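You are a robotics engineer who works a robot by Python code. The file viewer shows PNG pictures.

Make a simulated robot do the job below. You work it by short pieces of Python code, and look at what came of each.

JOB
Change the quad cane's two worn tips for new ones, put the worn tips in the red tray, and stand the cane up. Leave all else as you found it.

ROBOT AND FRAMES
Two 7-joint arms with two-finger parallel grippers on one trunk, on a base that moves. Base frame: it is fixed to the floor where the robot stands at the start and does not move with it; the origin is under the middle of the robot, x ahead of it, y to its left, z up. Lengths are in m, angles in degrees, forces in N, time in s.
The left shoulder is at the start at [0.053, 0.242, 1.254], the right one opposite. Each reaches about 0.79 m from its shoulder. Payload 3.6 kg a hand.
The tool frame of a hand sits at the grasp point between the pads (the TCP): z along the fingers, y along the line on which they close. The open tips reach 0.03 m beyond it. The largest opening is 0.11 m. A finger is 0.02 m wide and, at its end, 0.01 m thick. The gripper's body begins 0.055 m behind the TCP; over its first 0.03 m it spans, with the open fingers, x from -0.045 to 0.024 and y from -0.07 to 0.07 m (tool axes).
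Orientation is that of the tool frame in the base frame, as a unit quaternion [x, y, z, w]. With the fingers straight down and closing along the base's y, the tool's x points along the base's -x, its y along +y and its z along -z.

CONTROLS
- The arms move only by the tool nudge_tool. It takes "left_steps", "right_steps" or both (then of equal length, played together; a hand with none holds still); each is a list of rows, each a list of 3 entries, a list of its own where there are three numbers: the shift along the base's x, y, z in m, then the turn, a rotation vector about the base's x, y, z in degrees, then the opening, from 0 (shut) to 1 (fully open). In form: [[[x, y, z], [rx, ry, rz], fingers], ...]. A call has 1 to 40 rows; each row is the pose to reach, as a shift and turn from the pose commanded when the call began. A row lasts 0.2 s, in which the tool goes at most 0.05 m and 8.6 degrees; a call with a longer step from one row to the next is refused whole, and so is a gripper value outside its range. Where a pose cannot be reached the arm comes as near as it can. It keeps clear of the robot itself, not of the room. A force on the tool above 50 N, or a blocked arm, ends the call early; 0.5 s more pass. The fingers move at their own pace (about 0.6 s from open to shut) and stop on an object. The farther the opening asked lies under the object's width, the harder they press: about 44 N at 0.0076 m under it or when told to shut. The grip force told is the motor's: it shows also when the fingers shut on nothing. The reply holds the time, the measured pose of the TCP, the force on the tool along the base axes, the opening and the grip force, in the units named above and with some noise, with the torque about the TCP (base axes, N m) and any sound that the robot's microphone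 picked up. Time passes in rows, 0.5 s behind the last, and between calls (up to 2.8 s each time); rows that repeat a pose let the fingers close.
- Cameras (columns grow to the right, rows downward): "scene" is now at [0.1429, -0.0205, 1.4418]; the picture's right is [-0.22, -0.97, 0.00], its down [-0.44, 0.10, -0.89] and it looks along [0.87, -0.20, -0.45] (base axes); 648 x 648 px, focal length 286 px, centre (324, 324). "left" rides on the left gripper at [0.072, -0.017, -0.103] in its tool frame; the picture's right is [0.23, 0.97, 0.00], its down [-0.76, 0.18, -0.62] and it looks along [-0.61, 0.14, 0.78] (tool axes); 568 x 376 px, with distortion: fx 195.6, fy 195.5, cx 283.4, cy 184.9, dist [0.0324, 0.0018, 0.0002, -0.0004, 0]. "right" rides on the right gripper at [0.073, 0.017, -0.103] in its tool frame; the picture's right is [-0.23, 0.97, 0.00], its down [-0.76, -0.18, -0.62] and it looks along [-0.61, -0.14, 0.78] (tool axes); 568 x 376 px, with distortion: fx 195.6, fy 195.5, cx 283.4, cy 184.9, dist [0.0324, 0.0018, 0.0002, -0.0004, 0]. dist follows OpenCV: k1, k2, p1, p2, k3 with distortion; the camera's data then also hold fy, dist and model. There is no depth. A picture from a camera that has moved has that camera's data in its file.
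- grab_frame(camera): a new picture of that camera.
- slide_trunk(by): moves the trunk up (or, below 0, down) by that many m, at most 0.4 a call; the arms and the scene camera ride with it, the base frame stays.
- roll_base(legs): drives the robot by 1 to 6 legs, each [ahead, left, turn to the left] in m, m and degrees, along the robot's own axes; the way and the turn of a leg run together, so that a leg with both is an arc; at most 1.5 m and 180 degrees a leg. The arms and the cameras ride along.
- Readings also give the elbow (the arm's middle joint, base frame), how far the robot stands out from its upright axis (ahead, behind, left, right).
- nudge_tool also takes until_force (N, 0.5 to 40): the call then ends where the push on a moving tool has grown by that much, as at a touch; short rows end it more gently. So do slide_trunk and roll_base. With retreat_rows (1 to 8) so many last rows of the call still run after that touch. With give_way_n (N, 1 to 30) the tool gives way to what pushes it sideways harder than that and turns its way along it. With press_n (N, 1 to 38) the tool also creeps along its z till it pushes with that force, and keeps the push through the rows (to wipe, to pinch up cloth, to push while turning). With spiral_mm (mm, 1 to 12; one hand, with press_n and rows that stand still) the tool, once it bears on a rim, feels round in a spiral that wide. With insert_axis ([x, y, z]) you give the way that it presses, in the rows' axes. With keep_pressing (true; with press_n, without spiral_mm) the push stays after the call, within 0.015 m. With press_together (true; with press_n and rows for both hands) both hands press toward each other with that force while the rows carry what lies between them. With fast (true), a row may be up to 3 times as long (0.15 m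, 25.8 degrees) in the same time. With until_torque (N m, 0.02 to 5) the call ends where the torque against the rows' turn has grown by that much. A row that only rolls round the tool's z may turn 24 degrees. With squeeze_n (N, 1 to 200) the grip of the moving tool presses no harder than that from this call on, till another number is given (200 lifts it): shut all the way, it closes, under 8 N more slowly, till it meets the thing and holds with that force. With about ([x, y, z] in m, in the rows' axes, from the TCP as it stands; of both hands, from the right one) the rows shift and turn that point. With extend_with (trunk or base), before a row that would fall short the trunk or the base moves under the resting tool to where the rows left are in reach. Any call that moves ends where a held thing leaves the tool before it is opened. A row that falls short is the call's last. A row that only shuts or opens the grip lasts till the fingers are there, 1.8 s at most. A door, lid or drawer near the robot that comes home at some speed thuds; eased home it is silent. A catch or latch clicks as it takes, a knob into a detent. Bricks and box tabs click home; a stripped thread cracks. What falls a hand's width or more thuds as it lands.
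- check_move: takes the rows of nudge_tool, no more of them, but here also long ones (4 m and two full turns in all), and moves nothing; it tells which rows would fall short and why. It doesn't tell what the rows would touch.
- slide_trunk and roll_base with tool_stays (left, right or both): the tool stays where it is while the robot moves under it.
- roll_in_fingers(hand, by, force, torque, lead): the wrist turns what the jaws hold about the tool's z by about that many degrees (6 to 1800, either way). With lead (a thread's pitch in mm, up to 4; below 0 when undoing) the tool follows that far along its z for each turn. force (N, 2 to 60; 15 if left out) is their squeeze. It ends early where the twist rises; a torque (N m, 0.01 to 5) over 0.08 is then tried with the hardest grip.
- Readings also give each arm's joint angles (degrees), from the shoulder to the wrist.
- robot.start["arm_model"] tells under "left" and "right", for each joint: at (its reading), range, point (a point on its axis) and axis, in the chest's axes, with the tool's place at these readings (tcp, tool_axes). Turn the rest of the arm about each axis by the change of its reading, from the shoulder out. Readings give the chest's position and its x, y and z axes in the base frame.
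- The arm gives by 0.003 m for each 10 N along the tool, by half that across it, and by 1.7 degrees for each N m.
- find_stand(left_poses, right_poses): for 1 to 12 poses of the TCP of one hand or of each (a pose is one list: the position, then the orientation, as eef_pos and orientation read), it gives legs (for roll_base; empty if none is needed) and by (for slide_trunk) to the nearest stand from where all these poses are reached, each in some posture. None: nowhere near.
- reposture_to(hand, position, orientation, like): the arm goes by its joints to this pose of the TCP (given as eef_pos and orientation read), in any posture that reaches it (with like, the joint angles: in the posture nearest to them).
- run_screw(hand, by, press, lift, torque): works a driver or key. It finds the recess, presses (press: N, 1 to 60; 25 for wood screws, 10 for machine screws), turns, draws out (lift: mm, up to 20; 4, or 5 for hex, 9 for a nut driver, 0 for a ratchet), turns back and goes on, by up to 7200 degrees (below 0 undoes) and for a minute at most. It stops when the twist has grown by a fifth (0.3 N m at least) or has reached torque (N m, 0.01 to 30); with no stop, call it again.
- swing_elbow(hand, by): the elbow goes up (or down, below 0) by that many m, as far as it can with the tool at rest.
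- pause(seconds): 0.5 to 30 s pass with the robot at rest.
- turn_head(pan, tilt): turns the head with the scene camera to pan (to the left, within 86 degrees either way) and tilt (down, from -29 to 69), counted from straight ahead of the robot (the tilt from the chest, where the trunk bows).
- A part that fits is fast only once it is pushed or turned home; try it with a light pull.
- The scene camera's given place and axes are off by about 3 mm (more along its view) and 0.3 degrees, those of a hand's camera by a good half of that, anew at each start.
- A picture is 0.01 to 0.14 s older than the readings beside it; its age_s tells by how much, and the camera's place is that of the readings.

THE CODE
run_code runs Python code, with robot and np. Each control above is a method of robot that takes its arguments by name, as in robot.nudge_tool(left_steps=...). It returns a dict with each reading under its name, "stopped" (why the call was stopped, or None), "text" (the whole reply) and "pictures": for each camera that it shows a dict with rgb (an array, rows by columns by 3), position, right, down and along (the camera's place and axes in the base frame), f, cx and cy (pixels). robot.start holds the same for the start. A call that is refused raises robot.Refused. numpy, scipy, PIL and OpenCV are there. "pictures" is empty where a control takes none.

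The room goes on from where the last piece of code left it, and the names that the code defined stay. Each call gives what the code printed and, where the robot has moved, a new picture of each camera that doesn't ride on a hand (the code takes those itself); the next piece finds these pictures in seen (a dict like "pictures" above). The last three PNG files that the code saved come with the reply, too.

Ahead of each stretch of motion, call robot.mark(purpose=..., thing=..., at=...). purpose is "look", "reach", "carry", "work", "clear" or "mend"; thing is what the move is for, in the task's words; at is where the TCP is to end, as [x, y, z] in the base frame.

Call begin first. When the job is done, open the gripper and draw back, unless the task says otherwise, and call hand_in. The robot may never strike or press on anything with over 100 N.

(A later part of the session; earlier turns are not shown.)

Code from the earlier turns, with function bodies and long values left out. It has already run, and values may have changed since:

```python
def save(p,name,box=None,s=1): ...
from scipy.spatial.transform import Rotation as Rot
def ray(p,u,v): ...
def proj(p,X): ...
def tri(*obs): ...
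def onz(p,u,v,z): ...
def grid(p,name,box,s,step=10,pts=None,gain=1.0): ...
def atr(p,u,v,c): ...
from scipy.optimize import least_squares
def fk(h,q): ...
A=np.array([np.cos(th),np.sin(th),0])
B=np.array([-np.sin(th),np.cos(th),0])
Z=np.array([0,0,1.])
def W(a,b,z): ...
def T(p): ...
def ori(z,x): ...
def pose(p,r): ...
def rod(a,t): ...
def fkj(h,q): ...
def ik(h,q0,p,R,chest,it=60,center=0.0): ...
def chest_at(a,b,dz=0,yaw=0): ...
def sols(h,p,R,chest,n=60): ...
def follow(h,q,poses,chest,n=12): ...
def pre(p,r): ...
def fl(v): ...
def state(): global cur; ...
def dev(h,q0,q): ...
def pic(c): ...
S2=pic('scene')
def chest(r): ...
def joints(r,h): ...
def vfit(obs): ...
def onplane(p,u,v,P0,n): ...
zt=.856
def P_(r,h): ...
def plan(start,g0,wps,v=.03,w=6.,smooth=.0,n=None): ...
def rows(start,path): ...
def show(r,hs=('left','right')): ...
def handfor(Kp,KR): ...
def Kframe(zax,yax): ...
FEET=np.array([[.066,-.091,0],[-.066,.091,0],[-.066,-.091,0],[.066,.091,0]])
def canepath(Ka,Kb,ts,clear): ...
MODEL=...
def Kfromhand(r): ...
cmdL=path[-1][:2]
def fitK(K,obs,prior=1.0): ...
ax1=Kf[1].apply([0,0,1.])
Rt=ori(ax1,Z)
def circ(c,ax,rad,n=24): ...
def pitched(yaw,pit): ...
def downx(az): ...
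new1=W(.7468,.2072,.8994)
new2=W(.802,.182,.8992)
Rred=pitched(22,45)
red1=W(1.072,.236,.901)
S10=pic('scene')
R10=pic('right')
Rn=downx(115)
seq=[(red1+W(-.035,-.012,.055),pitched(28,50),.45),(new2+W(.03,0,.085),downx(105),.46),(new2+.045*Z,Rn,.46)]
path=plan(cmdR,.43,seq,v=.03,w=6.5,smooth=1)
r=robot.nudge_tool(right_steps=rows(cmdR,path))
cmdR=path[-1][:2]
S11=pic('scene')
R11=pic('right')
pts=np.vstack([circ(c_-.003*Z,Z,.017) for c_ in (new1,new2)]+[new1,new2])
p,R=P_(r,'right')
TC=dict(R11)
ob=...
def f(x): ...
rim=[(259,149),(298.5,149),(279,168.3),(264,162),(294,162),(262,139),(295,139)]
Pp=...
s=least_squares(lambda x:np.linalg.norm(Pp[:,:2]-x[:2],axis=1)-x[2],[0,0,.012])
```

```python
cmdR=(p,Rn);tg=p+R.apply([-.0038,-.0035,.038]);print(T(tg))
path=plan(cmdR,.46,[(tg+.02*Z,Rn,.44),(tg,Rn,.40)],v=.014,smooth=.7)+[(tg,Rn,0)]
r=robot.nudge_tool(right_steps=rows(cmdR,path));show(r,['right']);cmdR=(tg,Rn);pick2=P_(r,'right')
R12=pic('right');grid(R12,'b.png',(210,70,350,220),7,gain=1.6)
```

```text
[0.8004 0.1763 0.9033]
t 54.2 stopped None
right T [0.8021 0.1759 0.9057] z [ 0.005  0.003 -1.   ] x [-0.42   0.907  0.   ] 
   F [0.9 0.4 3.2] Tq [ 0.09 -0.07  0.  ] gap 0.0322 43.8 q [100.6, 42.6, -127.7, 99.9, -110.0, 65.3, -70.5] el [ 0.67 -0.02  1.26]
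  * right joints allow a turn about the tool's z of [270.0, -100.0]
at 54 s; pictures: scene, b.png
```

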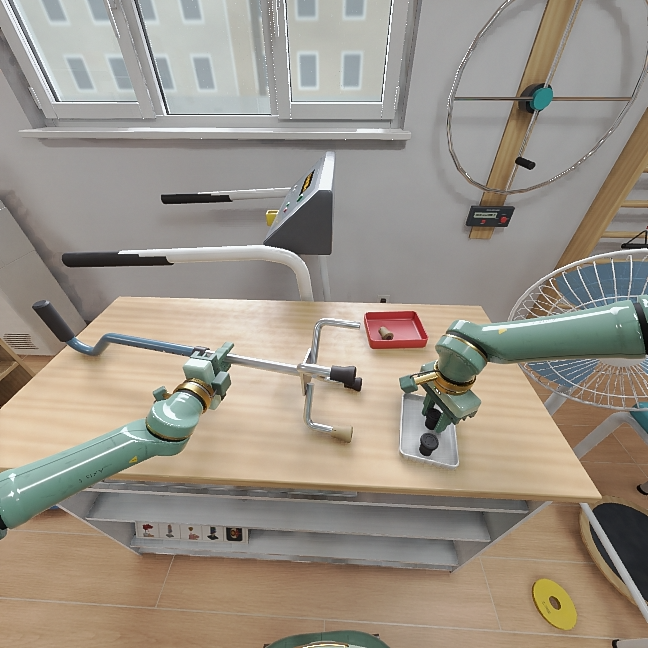

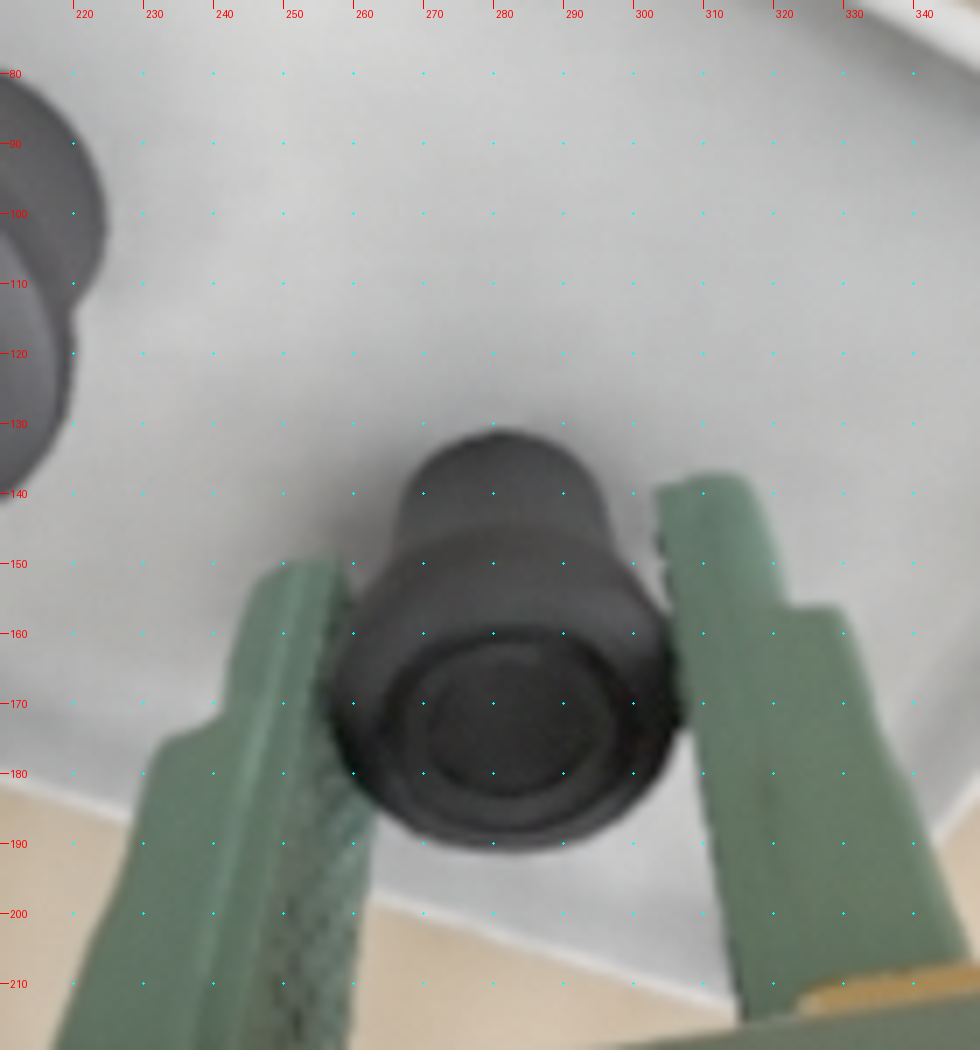

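```python
sR=(P_(r,'right')[0],Rn)
pre1=W(.8836,.2815,1.0551)-.008*ax1
seq=[(sR[0]+.06*Z,Rn,0),(pre1-.035*ax1,pitched(78,8),0),(pre1,Rt,0)]
path=plan(sR,0,seq,v=.025,w=6.5,smooth=1)
robot.mark(purpose='carry',thing='first new tip',at=fl(pre1))
r=robot.nudge_tool(right_steps=rows(sR,path));show(r);print(T(pre1))
S13=pic('scene');R13=pic('right');grid(R13,'b.png',(240,90,320,200),9,gain=1.4);grid(S13,'a.png',(310,300,420,370),10)
```

```text
t 59.2 stopped None
left T [0.8965 0.6311 0.9566] z [ 0.976 -0.176 -0.13 ] x [ 0.174  0.984 -0.025] 
   F [-0.6 -3.4 16.2] Tq [-0.12  0.12 -0.11] gap 0.0211 44.4 q [44.3, 43.3, -70.5, 94.7, -34.9, -39.6, 26.0] el [0.5  0.84 1.07]
right T [0.8813 0.2743 1.0535] z [ 0.214  0.977 -0.025] x [0.008 0.024 1.   ] 
   F [ 1.  -0.3  0.2] Tq [-0.03  0.03 -0.02] gap 0.0322 43.9 q [60.4, 51.6, -73.9, 84.2, -19.1, 48.5, -121.8] el [ 0.61 -0.05  1.13]
  * right joints allow a turn about the tool's z of [340.0, -70.0]
[0.8819 0.2737 1.0553]
at 59 s; pictures: scene, b.png, a.png
```

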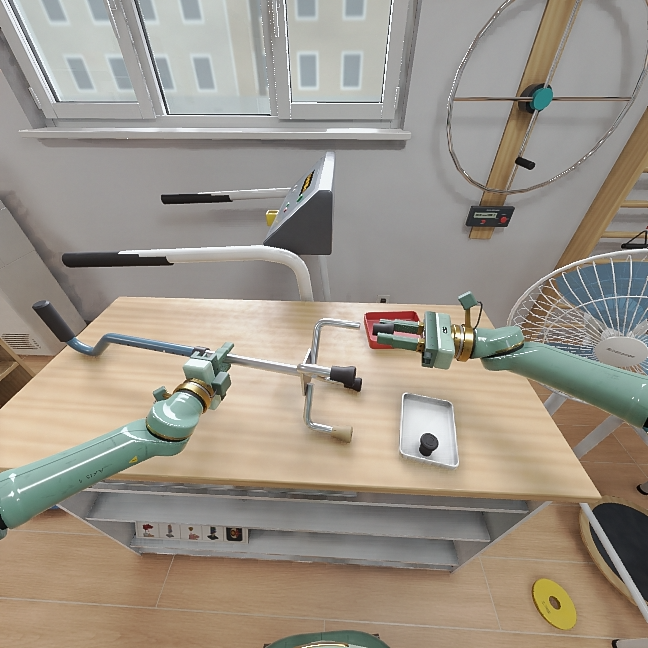

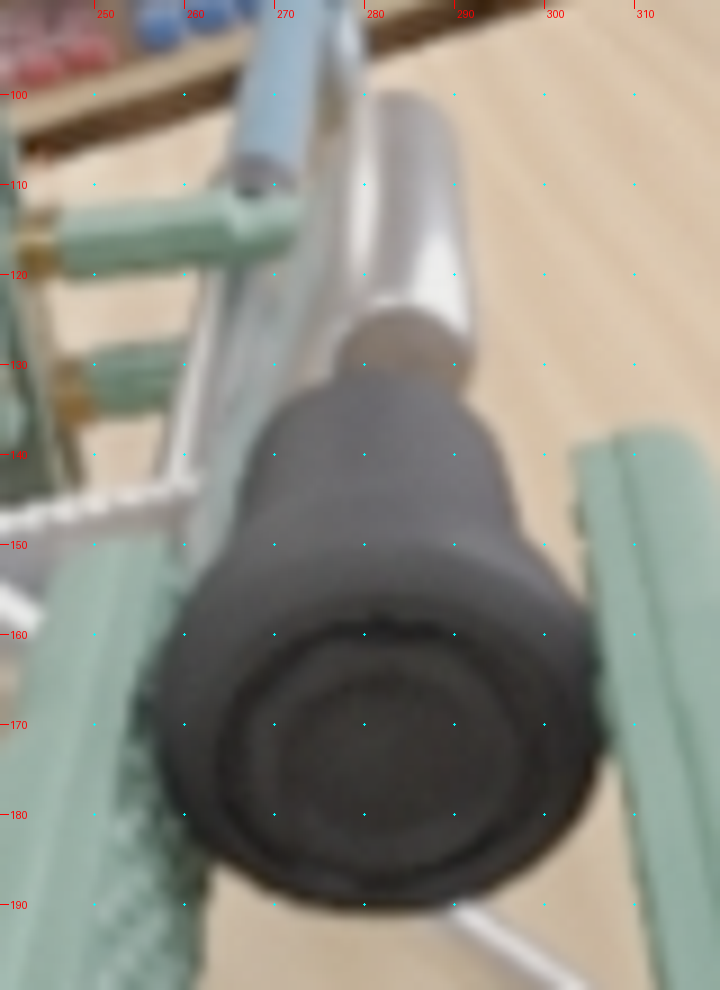

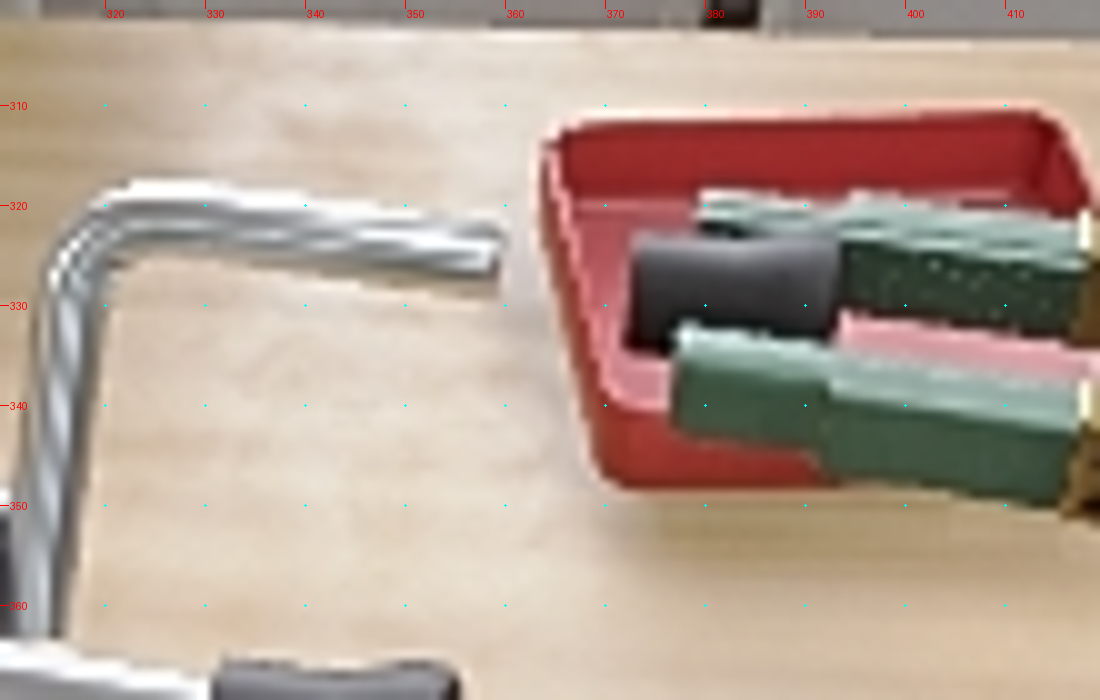

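```python
def circfit(Rp,Sp,edge,suv,p,R):
    ax=R.apply([0,0,1.])
    def f(x):
        c=p+R.apply(x[:3]);res=[np.linalg.norm(onplane(Rp,*uv,c,ax)-c)-x[3] for uv in edge]
        d=(proj(Sp,c)[0]-suv)*.001
        return np.r_[res,d[0],d[1]*.3]
    s=least_squares(f,[0,0,.05,.01]);print(s.x,(s.fun*1000).round(2));return s.x
p,R=P_(r,'right')
mouth_edge=[(267.3,140),(271,134.5),(276,131.8),(281.3,131),(287,132),(292,135.5),(295.3,141)]
leg=circfit(R13,S13,[(276.8,130),(278.5,126),(283.5,123.5),(289,125.3),(292,129.5),(292,133)],(359.5,325.3),p,R)
mo=circfit(R13,S13,mouth_edge,(372.3,328.7),p,R)
print(leg-mo)
```

```text
[-0.0012  0.0009  0.0701  0.0072] [-0.08  0.1   0.1  -0.23 -0.01  0.13  0.04  0.51]
[-0.0013 -0.002   0.0443  0.0121] [ 0.02  0.07 -0.05 -0.08  0.05 -0.05  0.04  0.03  0.36]
[ 0.0002  0.0029  0.0257 -0.0049]
at 59 s; pictures: none, as the robot has not moved
```

```python
base1=p.copy()
robot.mark(purpose='work',thing='first new tip',at=fl(p+Rt.apply([0,.0026,.057])))
zs=[.004,.009,.014,.018,.022,.024,.026,.028,.030,.032,.034,.036,.038]
ys=[.001,.002]+[.0026]*11
r=robot.nudge_tool(right_steps=[[fl(Rt.apply([0,y,z])),[0,0,0],0] for y,z in zip(ys,zs)],until_force=12);show(r)
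print(Rt.inv().apply(P_(r,'right')[0]-base1),Rt.inv().apply(r['right_force']))
S14=pic('scene');R14=pic('right');grid(R14,'b.png',(240,90,320,200),9,gain=1.4);grid(S14,'a.png',(310,300,420,370),10)
```

```text
t 62.2 stopped None
left T [0.8964 0.6313 0.9566] z [ 0.976 -0.176 -0.13 ] x [ 0.174  0.984 -0.025] 
   F [-1.2 -1.3 15.6] Tq [-0.16  0.1  -0.2 ] gap 0.0211 44.0 q [44.2, 43.3, -70.5, 94.6, -35.1, -39.6, 26.2] el [0.5  0.84 1.07]
right T [0.8901 0.3082 1.0527] z [ 0.217  0.976 -0.021] x [0.006 0.02  1.   ] 
   F [ 1.  -4.1  2.4] Tq [ 0.12 -0.03 -0.13] gap 0.0322 44.7 q [61.2, 46.6, -74.0, 82.5, -19.6, 44.5, -119.7] el [ 0.62 -0.03  1.13]
  * right joints allow a turn about the tool's z of [340.0, -70.0]
[0.0002 0.0015 0.0351] [ 2.2931  1.8726 -3.8321]
at 62 s; pictures: scene, b.png, a.png
```

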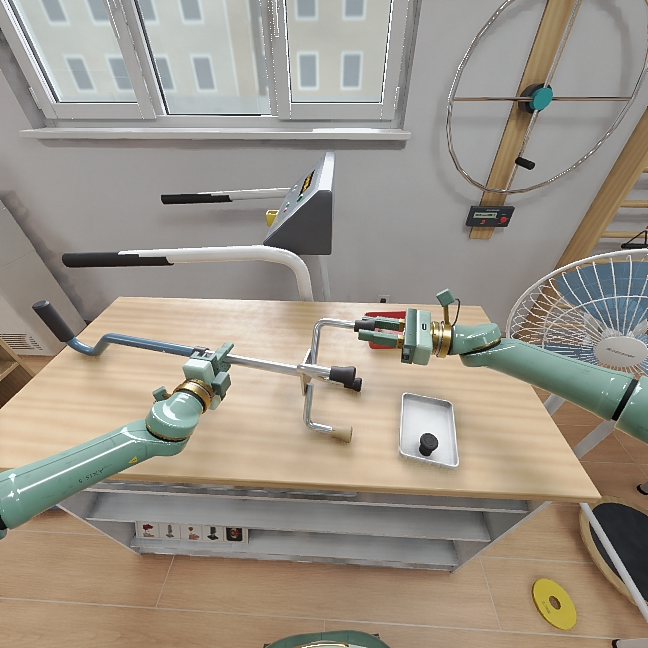

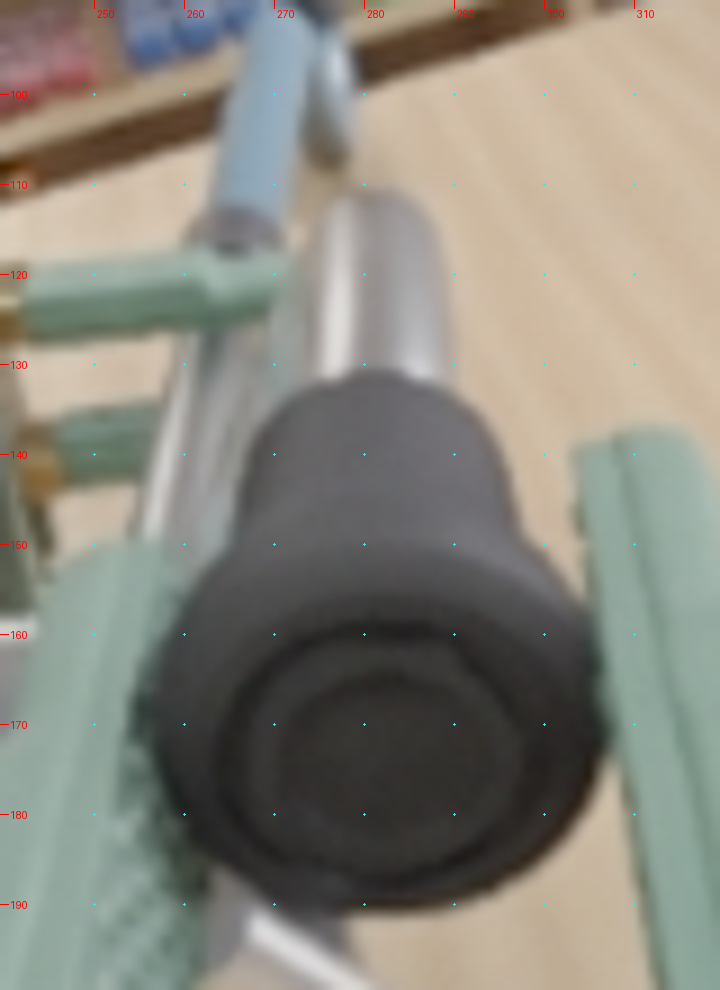

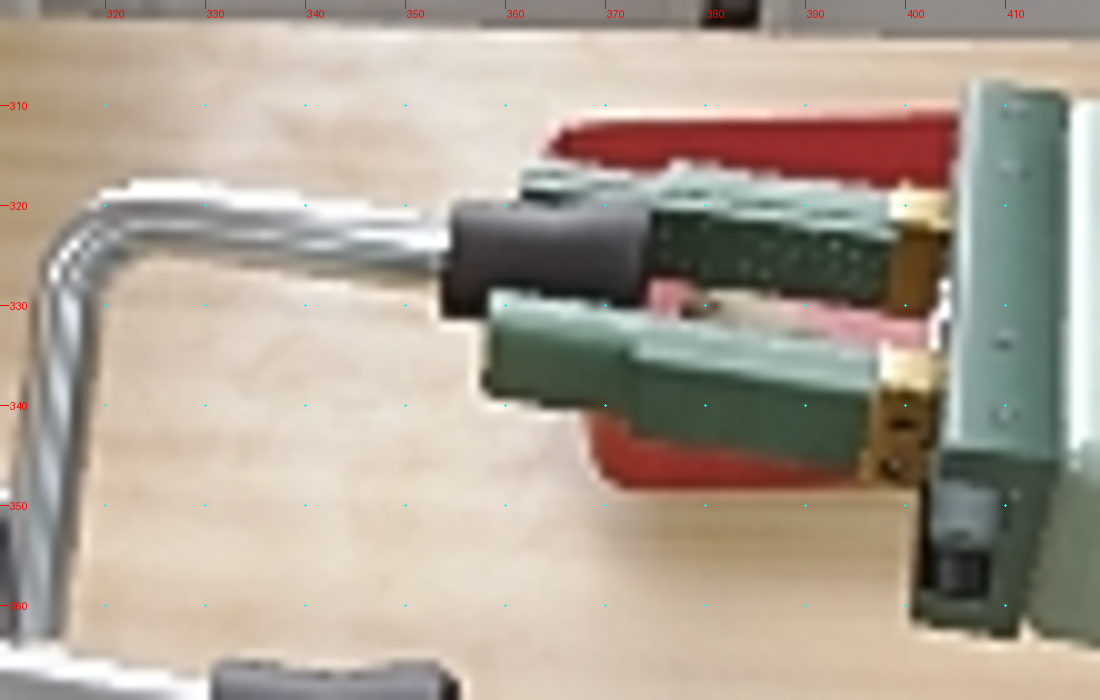

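```python
n=24
zs=np.arange(1,n+1)*.0016;an=np.r_[np.arange(1,10)*3.5,31.5-np.arange(1,16)*3.]
r=robot.nudge_tool(right_steps=[[fl(Rt.apply([.0005,.0004,z])),fl(a*ax1),0] for z,a in zip(zs,an)],until_force=27);show(r)
print(Rt.inv().apply(P_(r,'right')[0]-base1),Rt.inv().apply(r['right_force']))
S15=pic('scene');R15=pic('right');grid(R15,'b.png',(220,90,340,200),8,gain=1.4);grid(S15,'a.png',(290,300,420,400),9)
```

```text
t 67.4 stopped None
left T [0.899  0.6397 0.9567] z [ 0.977 -0.168 -0.129] x [ 0.167  0.986 -0.023] 
   F [ 3.7 17.4 13.7] Tq [-0.35  0.1  -0.14] gap 0.0211 43.9 q [44.1, 43.6, -70.1, 93.6, -36.1, -38.8, 27.2] el [0.5  0.84 1.07]
right T [0.9003 0.3354 1.0528] z [ 0.223  0.974 -0.025] x [-0.217  0.074  0.973] 
   F [ -5.  -27.9   4.9] Tq [ 0.18  0.09 -0.02] gap 0.0322 43.8 q [61.1, 42.0, -72.8, 80.0, -22.1, 42.1, -130.1] el [ 0.63 -0.02  1.12]
  * right joints allow a turn about the tool's z of [350.0, -60.0]
  * heard snap
[0.0011 0.0057 0.0637] [  4.102    0.9975 -28.422 ]
at 67 s; pictures: scene, b.png, a.png
```

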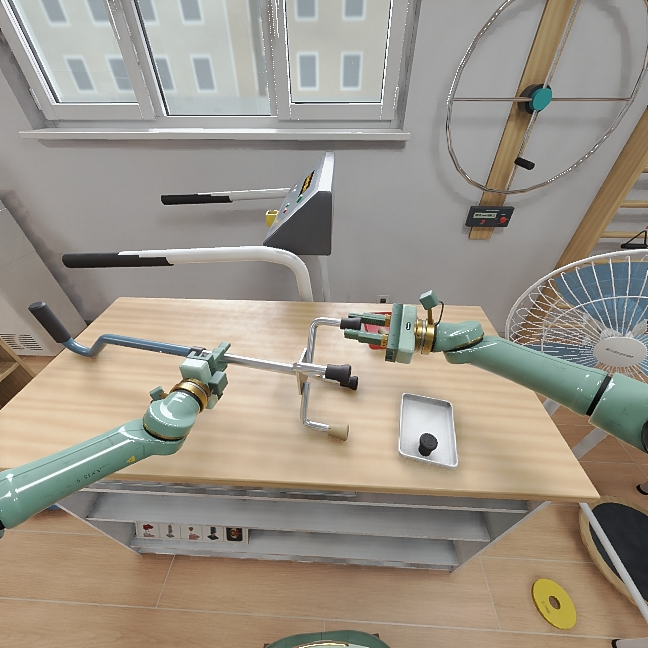

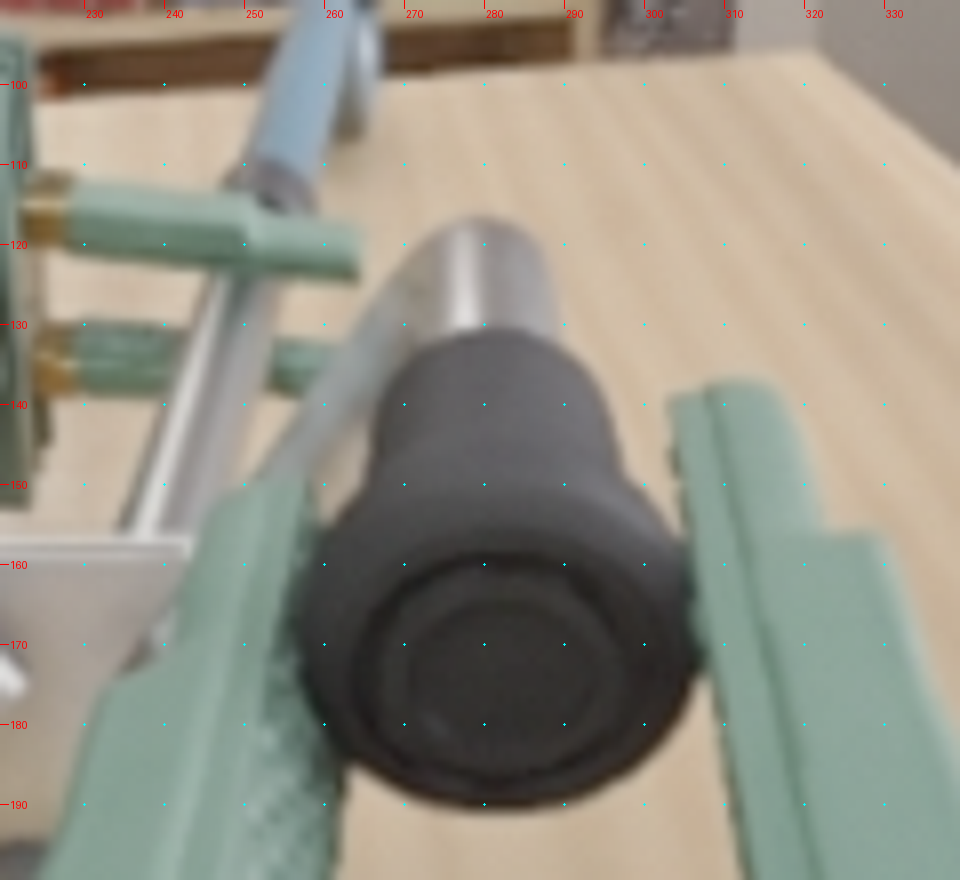

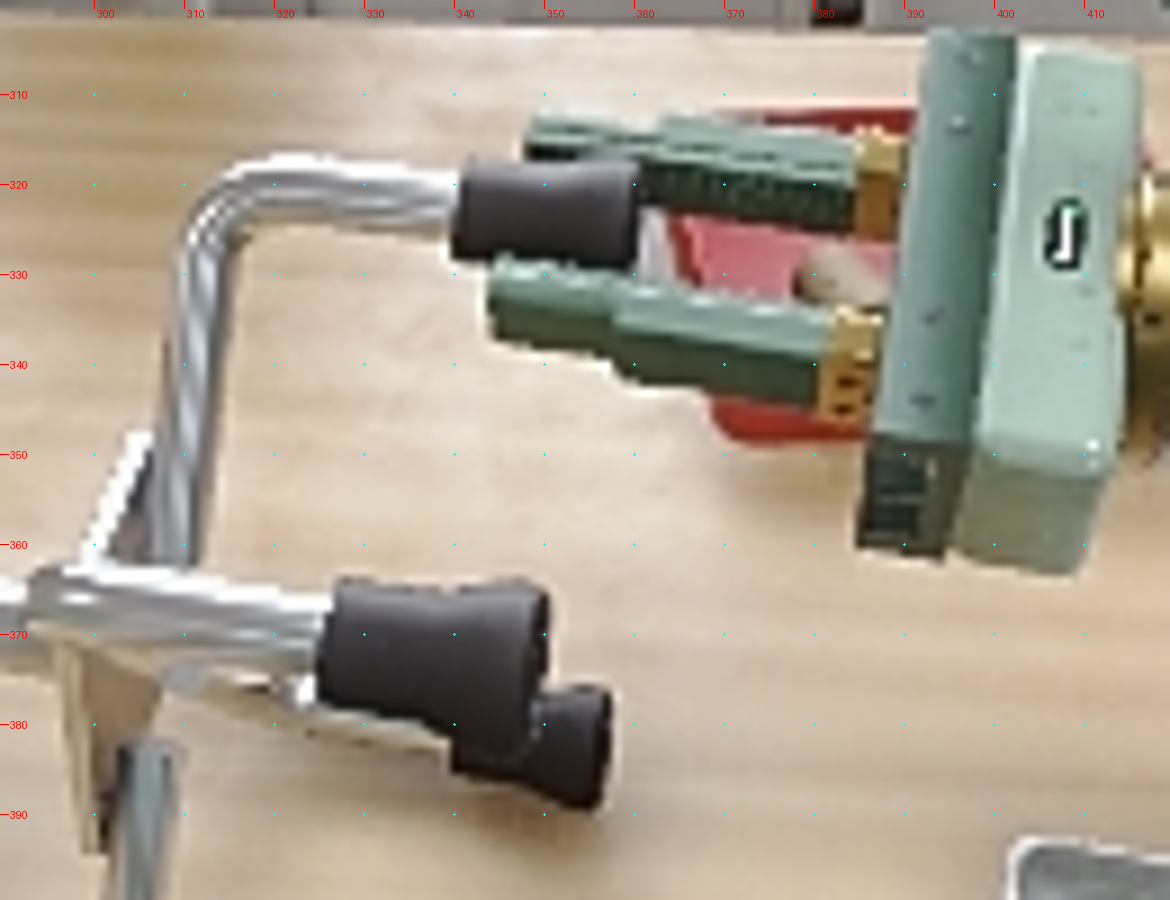

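```python
r=robot.nudge_tool(right_steps=[[fl(Rt.apply([0,0,-z])),[0,0,0],0] for z in (.003,.007,.011,.015,.018,.021,.023)]);show(r)
print(Rt.inv().apply(P_(r,'right')[0]-base1),Rt.inv().apply(r['right_force']))
S16=pic('scene');R16=pic('right');grid(R16,'b.png',(220,90,340,200),8,gain=1.4);grid(S16,'a.png',(290,300,420,400),9)
```

```text
t 69.2 stopped None
left T [0.8972 0.6363 0.9555] z [ 0.977 -0.173 -0.126] x [ 0.172  0.985 -0.023] 
   F [-2.4  2.5 17.8] Tq [0.01 0.26 0.14] gap 0.0211 44.4 q [44.1, 43.4, -70.4, 94.3, -35.6, -39.4, 26.5] el [0.5  0.84 1.07]
right T [0.8958 0.331  1.0515] z [ 0.221  0.975 -0.027] x [-0.219  0.077  0.973] 
   F [5.2 7.8 2.2] Tq [ 0.04 -0.04 -0.17] gap 0.0322 44.0 q [60.5, 43.2, -72.3, 81.1, -22.4, 42.6, -130.4] el [ 0.63 -0.02  1.12]
  * right joints allow a turn about the tool's z of [350.0, -60.0]
[-0.0004  0.0022  0.0585] [2.4449 3.4793 8.6693]
at 69 s; pictures: scene, b.png, a.png
```

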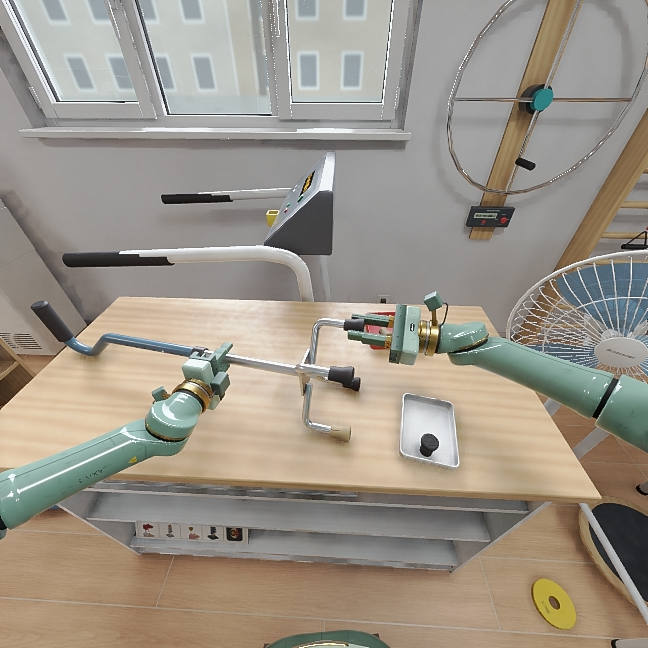

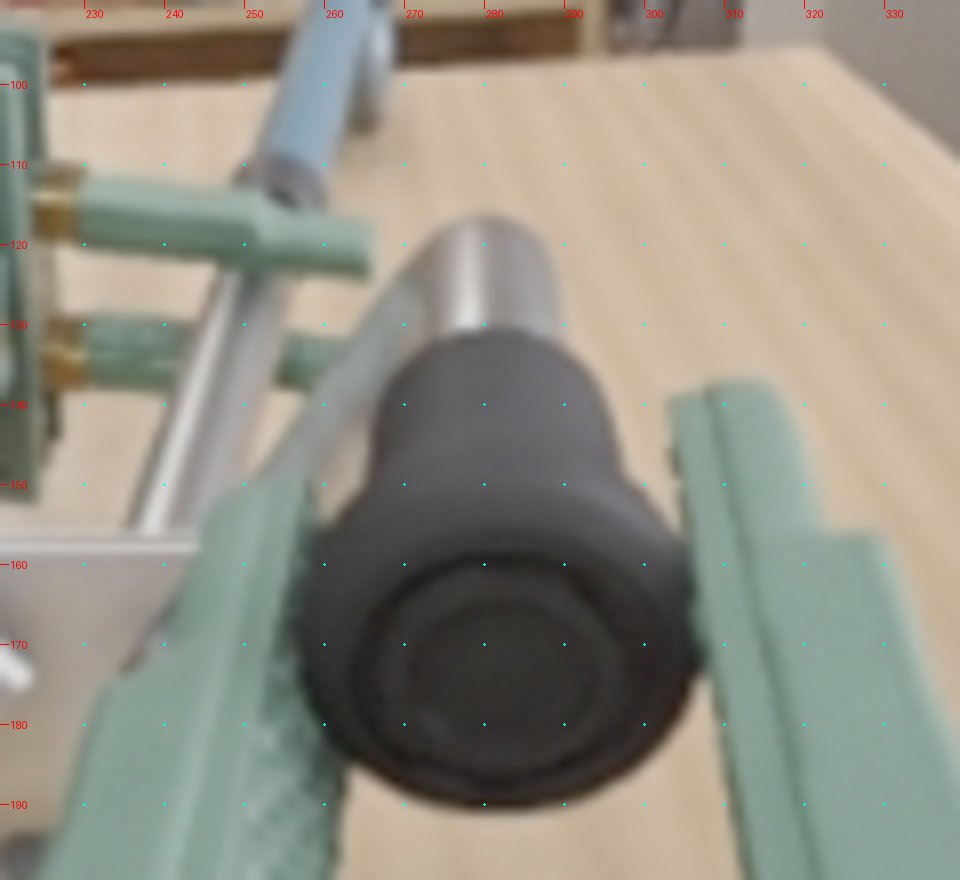

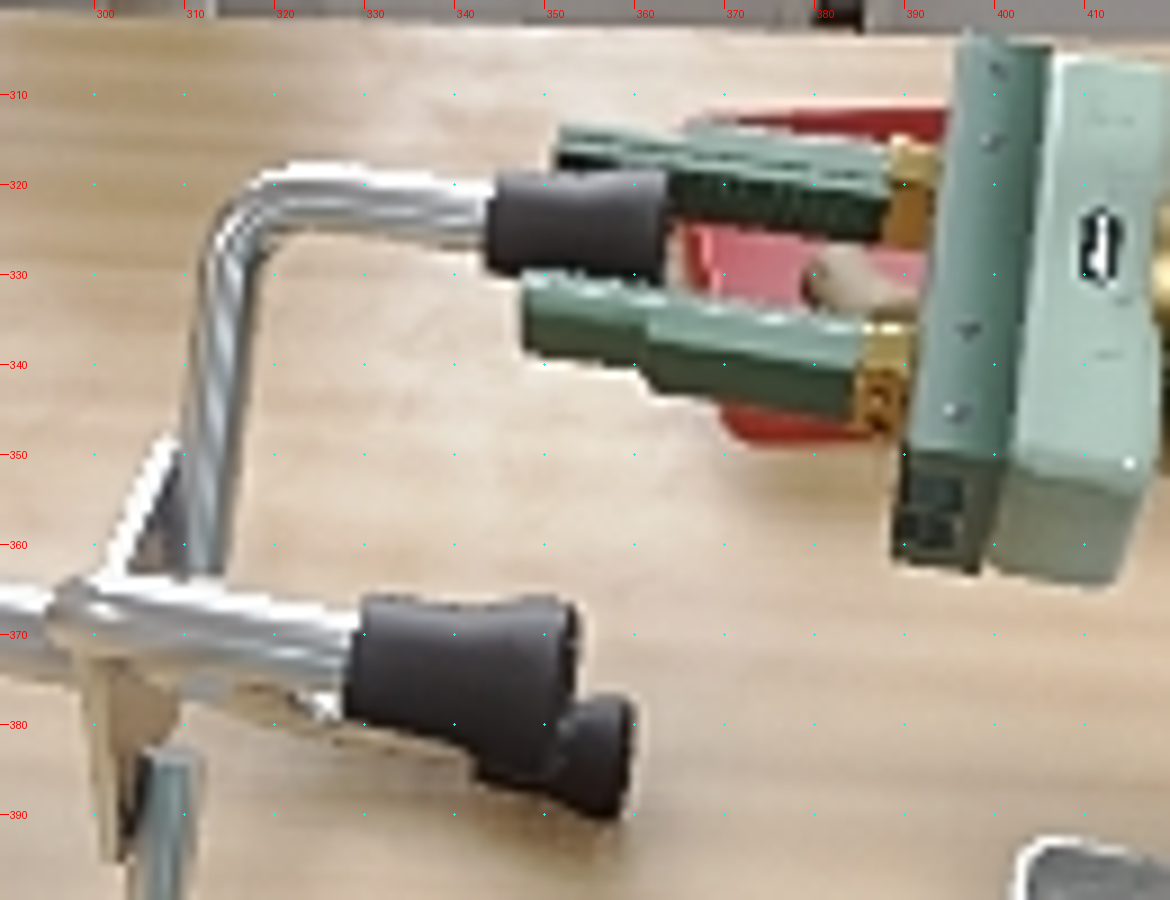

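```python
p,R=P_(r,'right');sR=(p-.003*ax1,R)
wait=W(.80,.235,1.04)
robot.mark(purpose='clear',thing='first new tip',at=fl(wait))
path=[(sR[0]+.003*ax1,R,0),(sR[0]+.003*ax1,R,.55)]+plan((sR[0]+.003*ax1,R),.55,[(sR[0]-.055*ax1,R,.55),(W(.86,.24,1.048),Rt,.55),(wait,Rt,.55)],v=.028,smooth=.8)
r=robot.nudge_tool(right_steps=rows(sR,path));show(r)
S17=pic('scene');R17=pic('right');grid(R17,'b.png',(200,70,440,240),5,gain=1.3);grid(S17,'a.png',(270,300,400,470),6)
```

```text
t 72.2 stopped None
left T [0.8974 0.635  0.9564] z [ 0.977 -0.172 -0.128] x [ 0.17   0.985 -0.024] 
   F [ 0.   3.7 17. ] Tq [-0.1   0.14  0.01] gap 0.0211 43.9 q [44.3, 43.4, -70.4, 94.3, -35.2, -39.4, 26.3] el [0.5  0.84 1.07]
right T [0.8002 0.2347 1.0408] z [ 0.202  0.979 -0.027] x [-0.003  0.028  1.   ] 
   F [-0.4  0.5  0.5] Tq [ 0.03 -0.01 -0.02] gap 0.0603 0.0 q [49.5, 65.3, -70.7, 100.3, -14.0, 47.2, -130.6] el [ 0.54 -0.11  1.15]
  * right joints allow a turn about the tool's z of [340.0, -70.0]
at 72 s; pictures: scene, b.png, a.png
```

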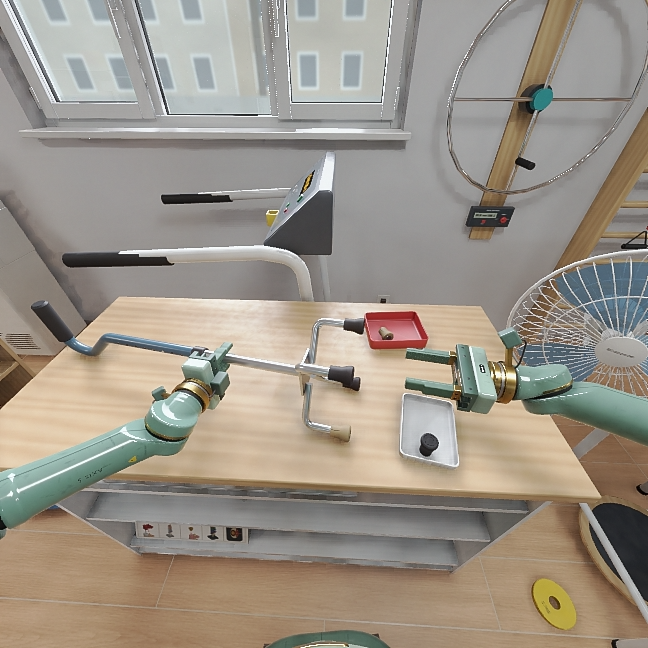

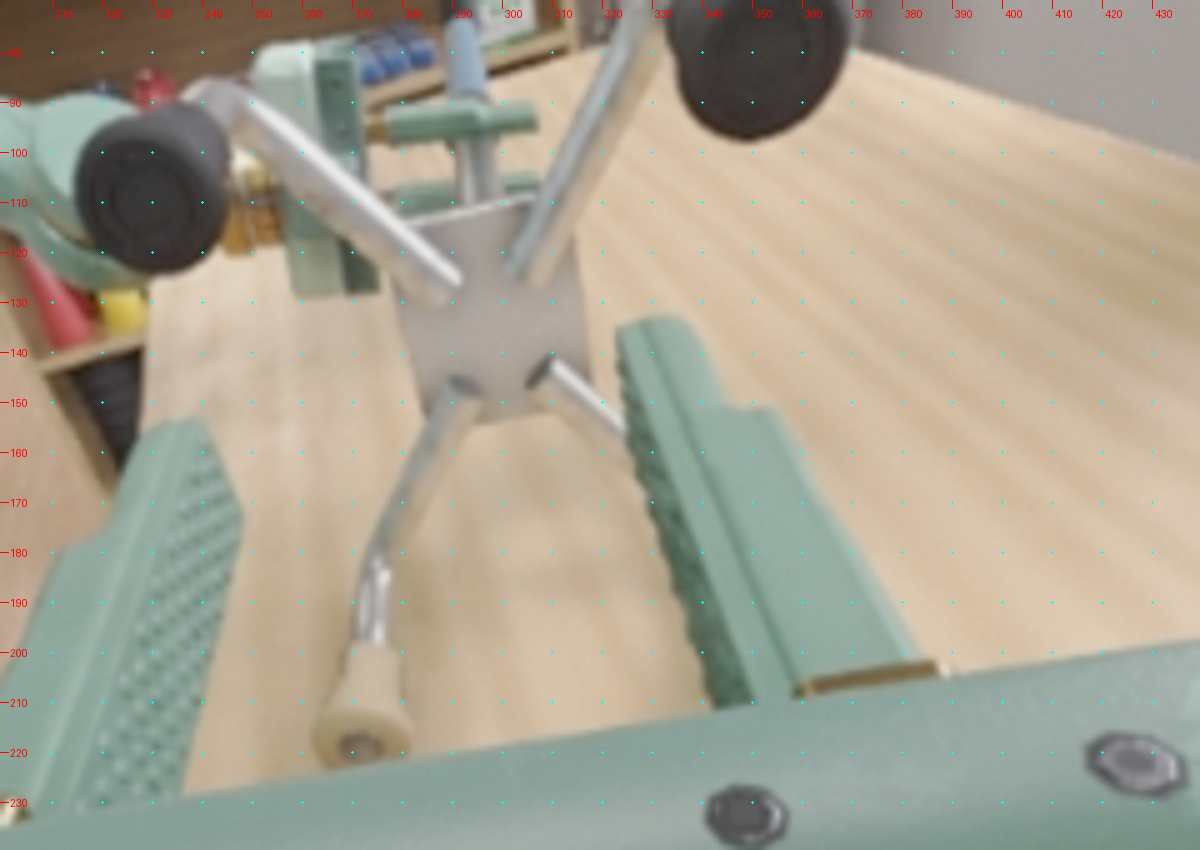

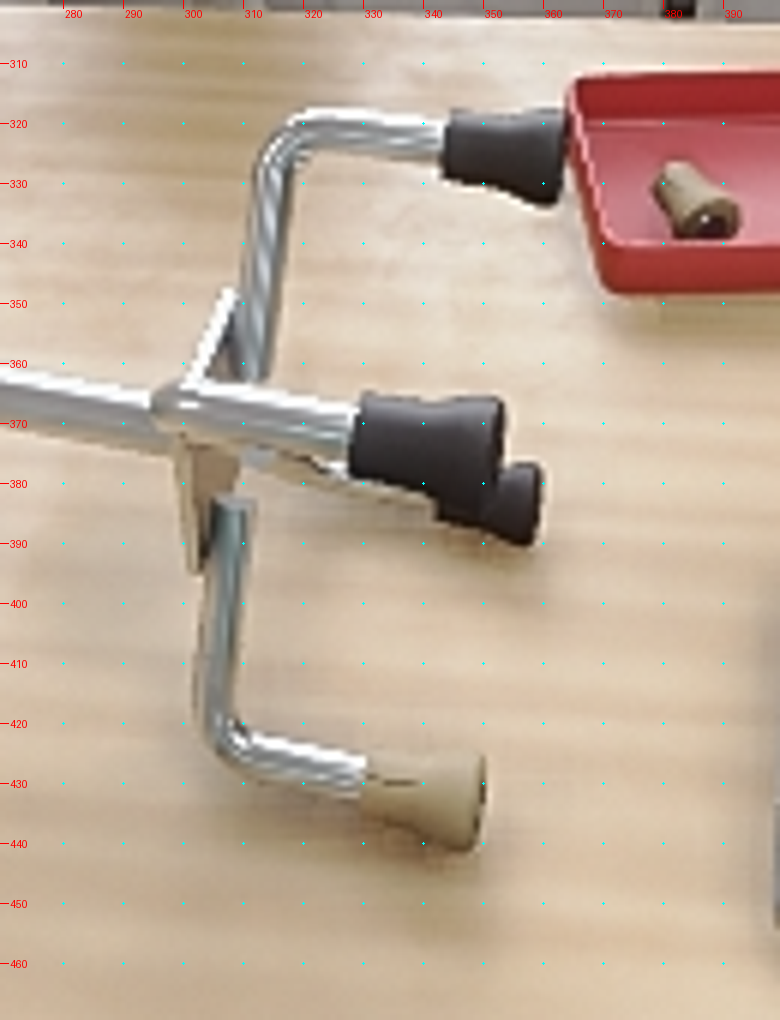

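```python
Kc=(W(.831,.3475,.964),Kframe(W(.212,.977,-.027),-Z))
pL,RL=P_(r,'left');Gp=Kc[1].inv().apply(pL-Kc[0]);GR=Kc[1].inv()*RL;print(Gp,GR.as_matrix().T)
ring=np.array([[.017*np.cos(t),.017*np.sin(t),.004] for t in np.linspace(0,6.28,24)])
FH=np.vstack([f+ring for f in FEET])
HC=np.array([[0,.074,.712],[0,.071,.742],[0,.036,.77],[0,-.074,.77]]);HR=np.array([.0125,.0125,.018,.018])
def lowest(p,R): return (p+R.apply(FH))[:,2].min()-zt,((p+R.apply(HC))[:,2]-HR).min()-zt
print(lowest(*Kc))
def lying(a,b,gam,roll,cf,chd):
    def mk(x):
        g=np.radians(gam);zax=np.cos(g)*B+np.sin(g)*A+x[1]*Z
        return W(a,b,x[0]),Kframe(zax,-Z)*Rot.from_euler('z',roll,degrees=True)
    s=least_squares(lambda x:np.array(lowest(*mk(x)))-[cf,chd],[.96,-.05]);return mk(s.x)
spec=[(.831,.3475,12.2,0,.010,.010),(.829,.345,9,10,.012,.012),(.826,.343,6.8,22,.012,.008),(.824,.34,7.6,35,.012,.004),(.822,.338,8.7,50,.012,.002),(.821,.336,9.5,65,.012,.002),(.82,.335,10,80,.010,.002),(.82,.335,10.1,90,.006,.002)]
Ks=[lying(*s_) for s_ in spec]
for k in Ks: print(T(handfor(*k)[0]),T(k[0]+k[1].apply(HC[0])),T(k[0]+k[1].apply(HC[3])),T(k[0]+k[1].apply(FEET[1])))
sL=(W(.8966,.6335,.9468),cmdL[1])
seq=[(*handfor(*k),0) for k in Ks]
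rollpath=plan(sL,0,seq,v=.012,w=5,smooth=.7);print(len(rollpath),robot.check_move(left_steps=rows(sL,rollpath))['text'])
follow('left',np.array(r['left_joint angles']),[sL]+[x[:2] for x in seq],chest(r),3)
```

```text
[ 0.0039 -0.0004  0.2951] [[-0.0428 -0.0034  0.9991]
 [ 0.1267 -0.9919  0.0021]
 [ 0.991   0.1267  0.0429]]
(np.float64(-2.9965188728220404e-05), np.float64(0.0023049137980833967))
[0.8971 0.635  0.9655] [0.9809 1.0409 0.8785] [0.9941 1.102  1.0247] [0.7659 0.3588 0.8831]
[0.879  0.6355 0.9722] [0.927  1.0462 0.8805] [0.9625 1.106  1.0234] [0.7486 0.3541 0.9081]
[0.8646 0.6348 0.9726] [0.882  1.0469 0.8765] [0.945  1.1072 1.0094] [0.7309 0.3502 0.9345]
[0.8662 0.6307 0.9686] [0.875  1.0431 0.8727] [0.9682 1.0999 0.9883] [0.7182 0.3508 0.9605]
[0.8691 0.6274 0.96  ] [0.8723 1.0416 0.8717] [0.9946 1.0913 0.9603] [0.711  0.3541 0.9858]
[0.8713 0.6245 0.9467] [0.8711 1.0415 0.8726] [1.014  1.0831 0.9283] [0.7125 0.3566 1.0041]
[0.8719 0.6234 0.9287] [0.8709 1.0436 0.8756] [1.025  1.0777 0.895 ] [0.7214 0.3577 1.0125]
[0.8718 0.6239 0.9147] [0.8715 1.0461 0.8812] [1.0273 1.077  0.876 ] [0.7314 0.3568 1.0108]
26 every row is in reach
    [ 45.  44. -70.  96. -33. -40.  24.] [0.5  0.84 1.07] err 0.0000 margin 48
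    [ 50.  48. -74. 105.  -6. -49.  11.] [0.5  0.86 1.1 ] err 0.0000 margin 39
    [ 56.  49. -76. 109.  19. -58.   2.] [0.51 0.87 1.12] err 0.0000 margin 35
    [ 64.  48. -79. 107.  43. -62.  -9.] [0.53 0.86 1.14] err 0.0000 margin 35
    [ 72.  44. -82.  98.  69. -68. -21.] [0.56 0.85 1.16] err 0.0000 margin 37
    [ 76.  37. -83.  86.  90. -79. -30.] [0.59 0.82 1.17] err 0.0000 margin 46
    [ 77.  28. -84.  68. 106. -93. -37.] [0.62 0.78 1.17] err 0.0000 margin 51
    [  77.   19.  -84.   53.  113. -104.  -41.] [0.63 0.74 1.16] err 0.0000 margin 42
at 72 s; pictures: scene
```

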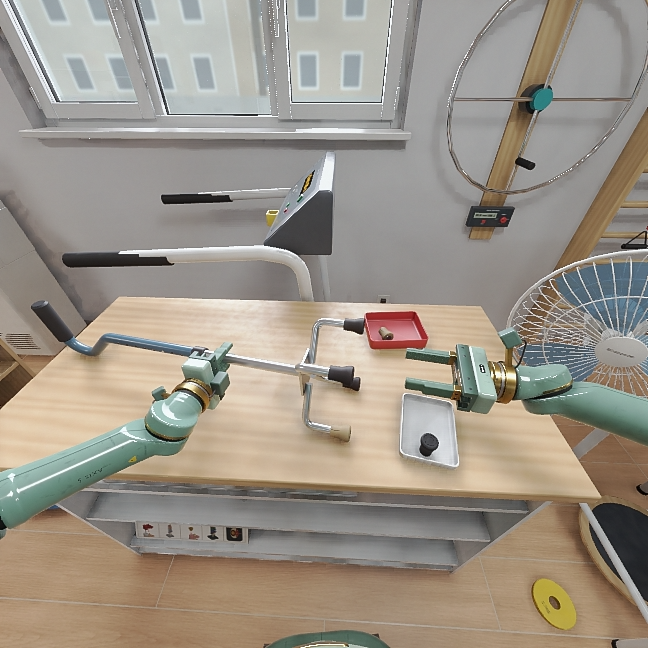

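```python
robot.mark(purpose='carry',thing='quad cane',at=fl(seq[-1][0]))
r=robot.nudge_tool(left_steps=rows(sL,rollpath));show(r,['left']);cmdL=rollpath[-1][:2]
K=Kfromhand(r);S18=pic('scene');R18=pic('right');print(lowest(*K))
pts=K[0]+K[1].apply(MODEL)
grid(S18,'a.png',(0,260,480,560),2.6,step=40,pts=pts);grid(R18,'b.png',(120,30,440,240),3.8,step=20,pts=pts)
```

```text
t 77.8 stopped None
left T [0.8736 0.6235 0.9157] z [-0.124 -0.008 -0.992] x [ 0.186  0.982 -0.031] 
   F [-1.5  0.6 -1.2] Tq [ 0.24 -0.21 -0.29] gap 0.0211 43.9 q [79.5, 20.2, -89.6, 54.8, 115.3, -100.1, -40.6] el [0.64 0.74 1.17]
  * left joints allow a turn about the tool's z of [130.0, -230.0]
(np.float64(0.0015966580824074983), np.float64(0.01043499686481053))
at 78 s; pictures: scene, a.png, b.png
```

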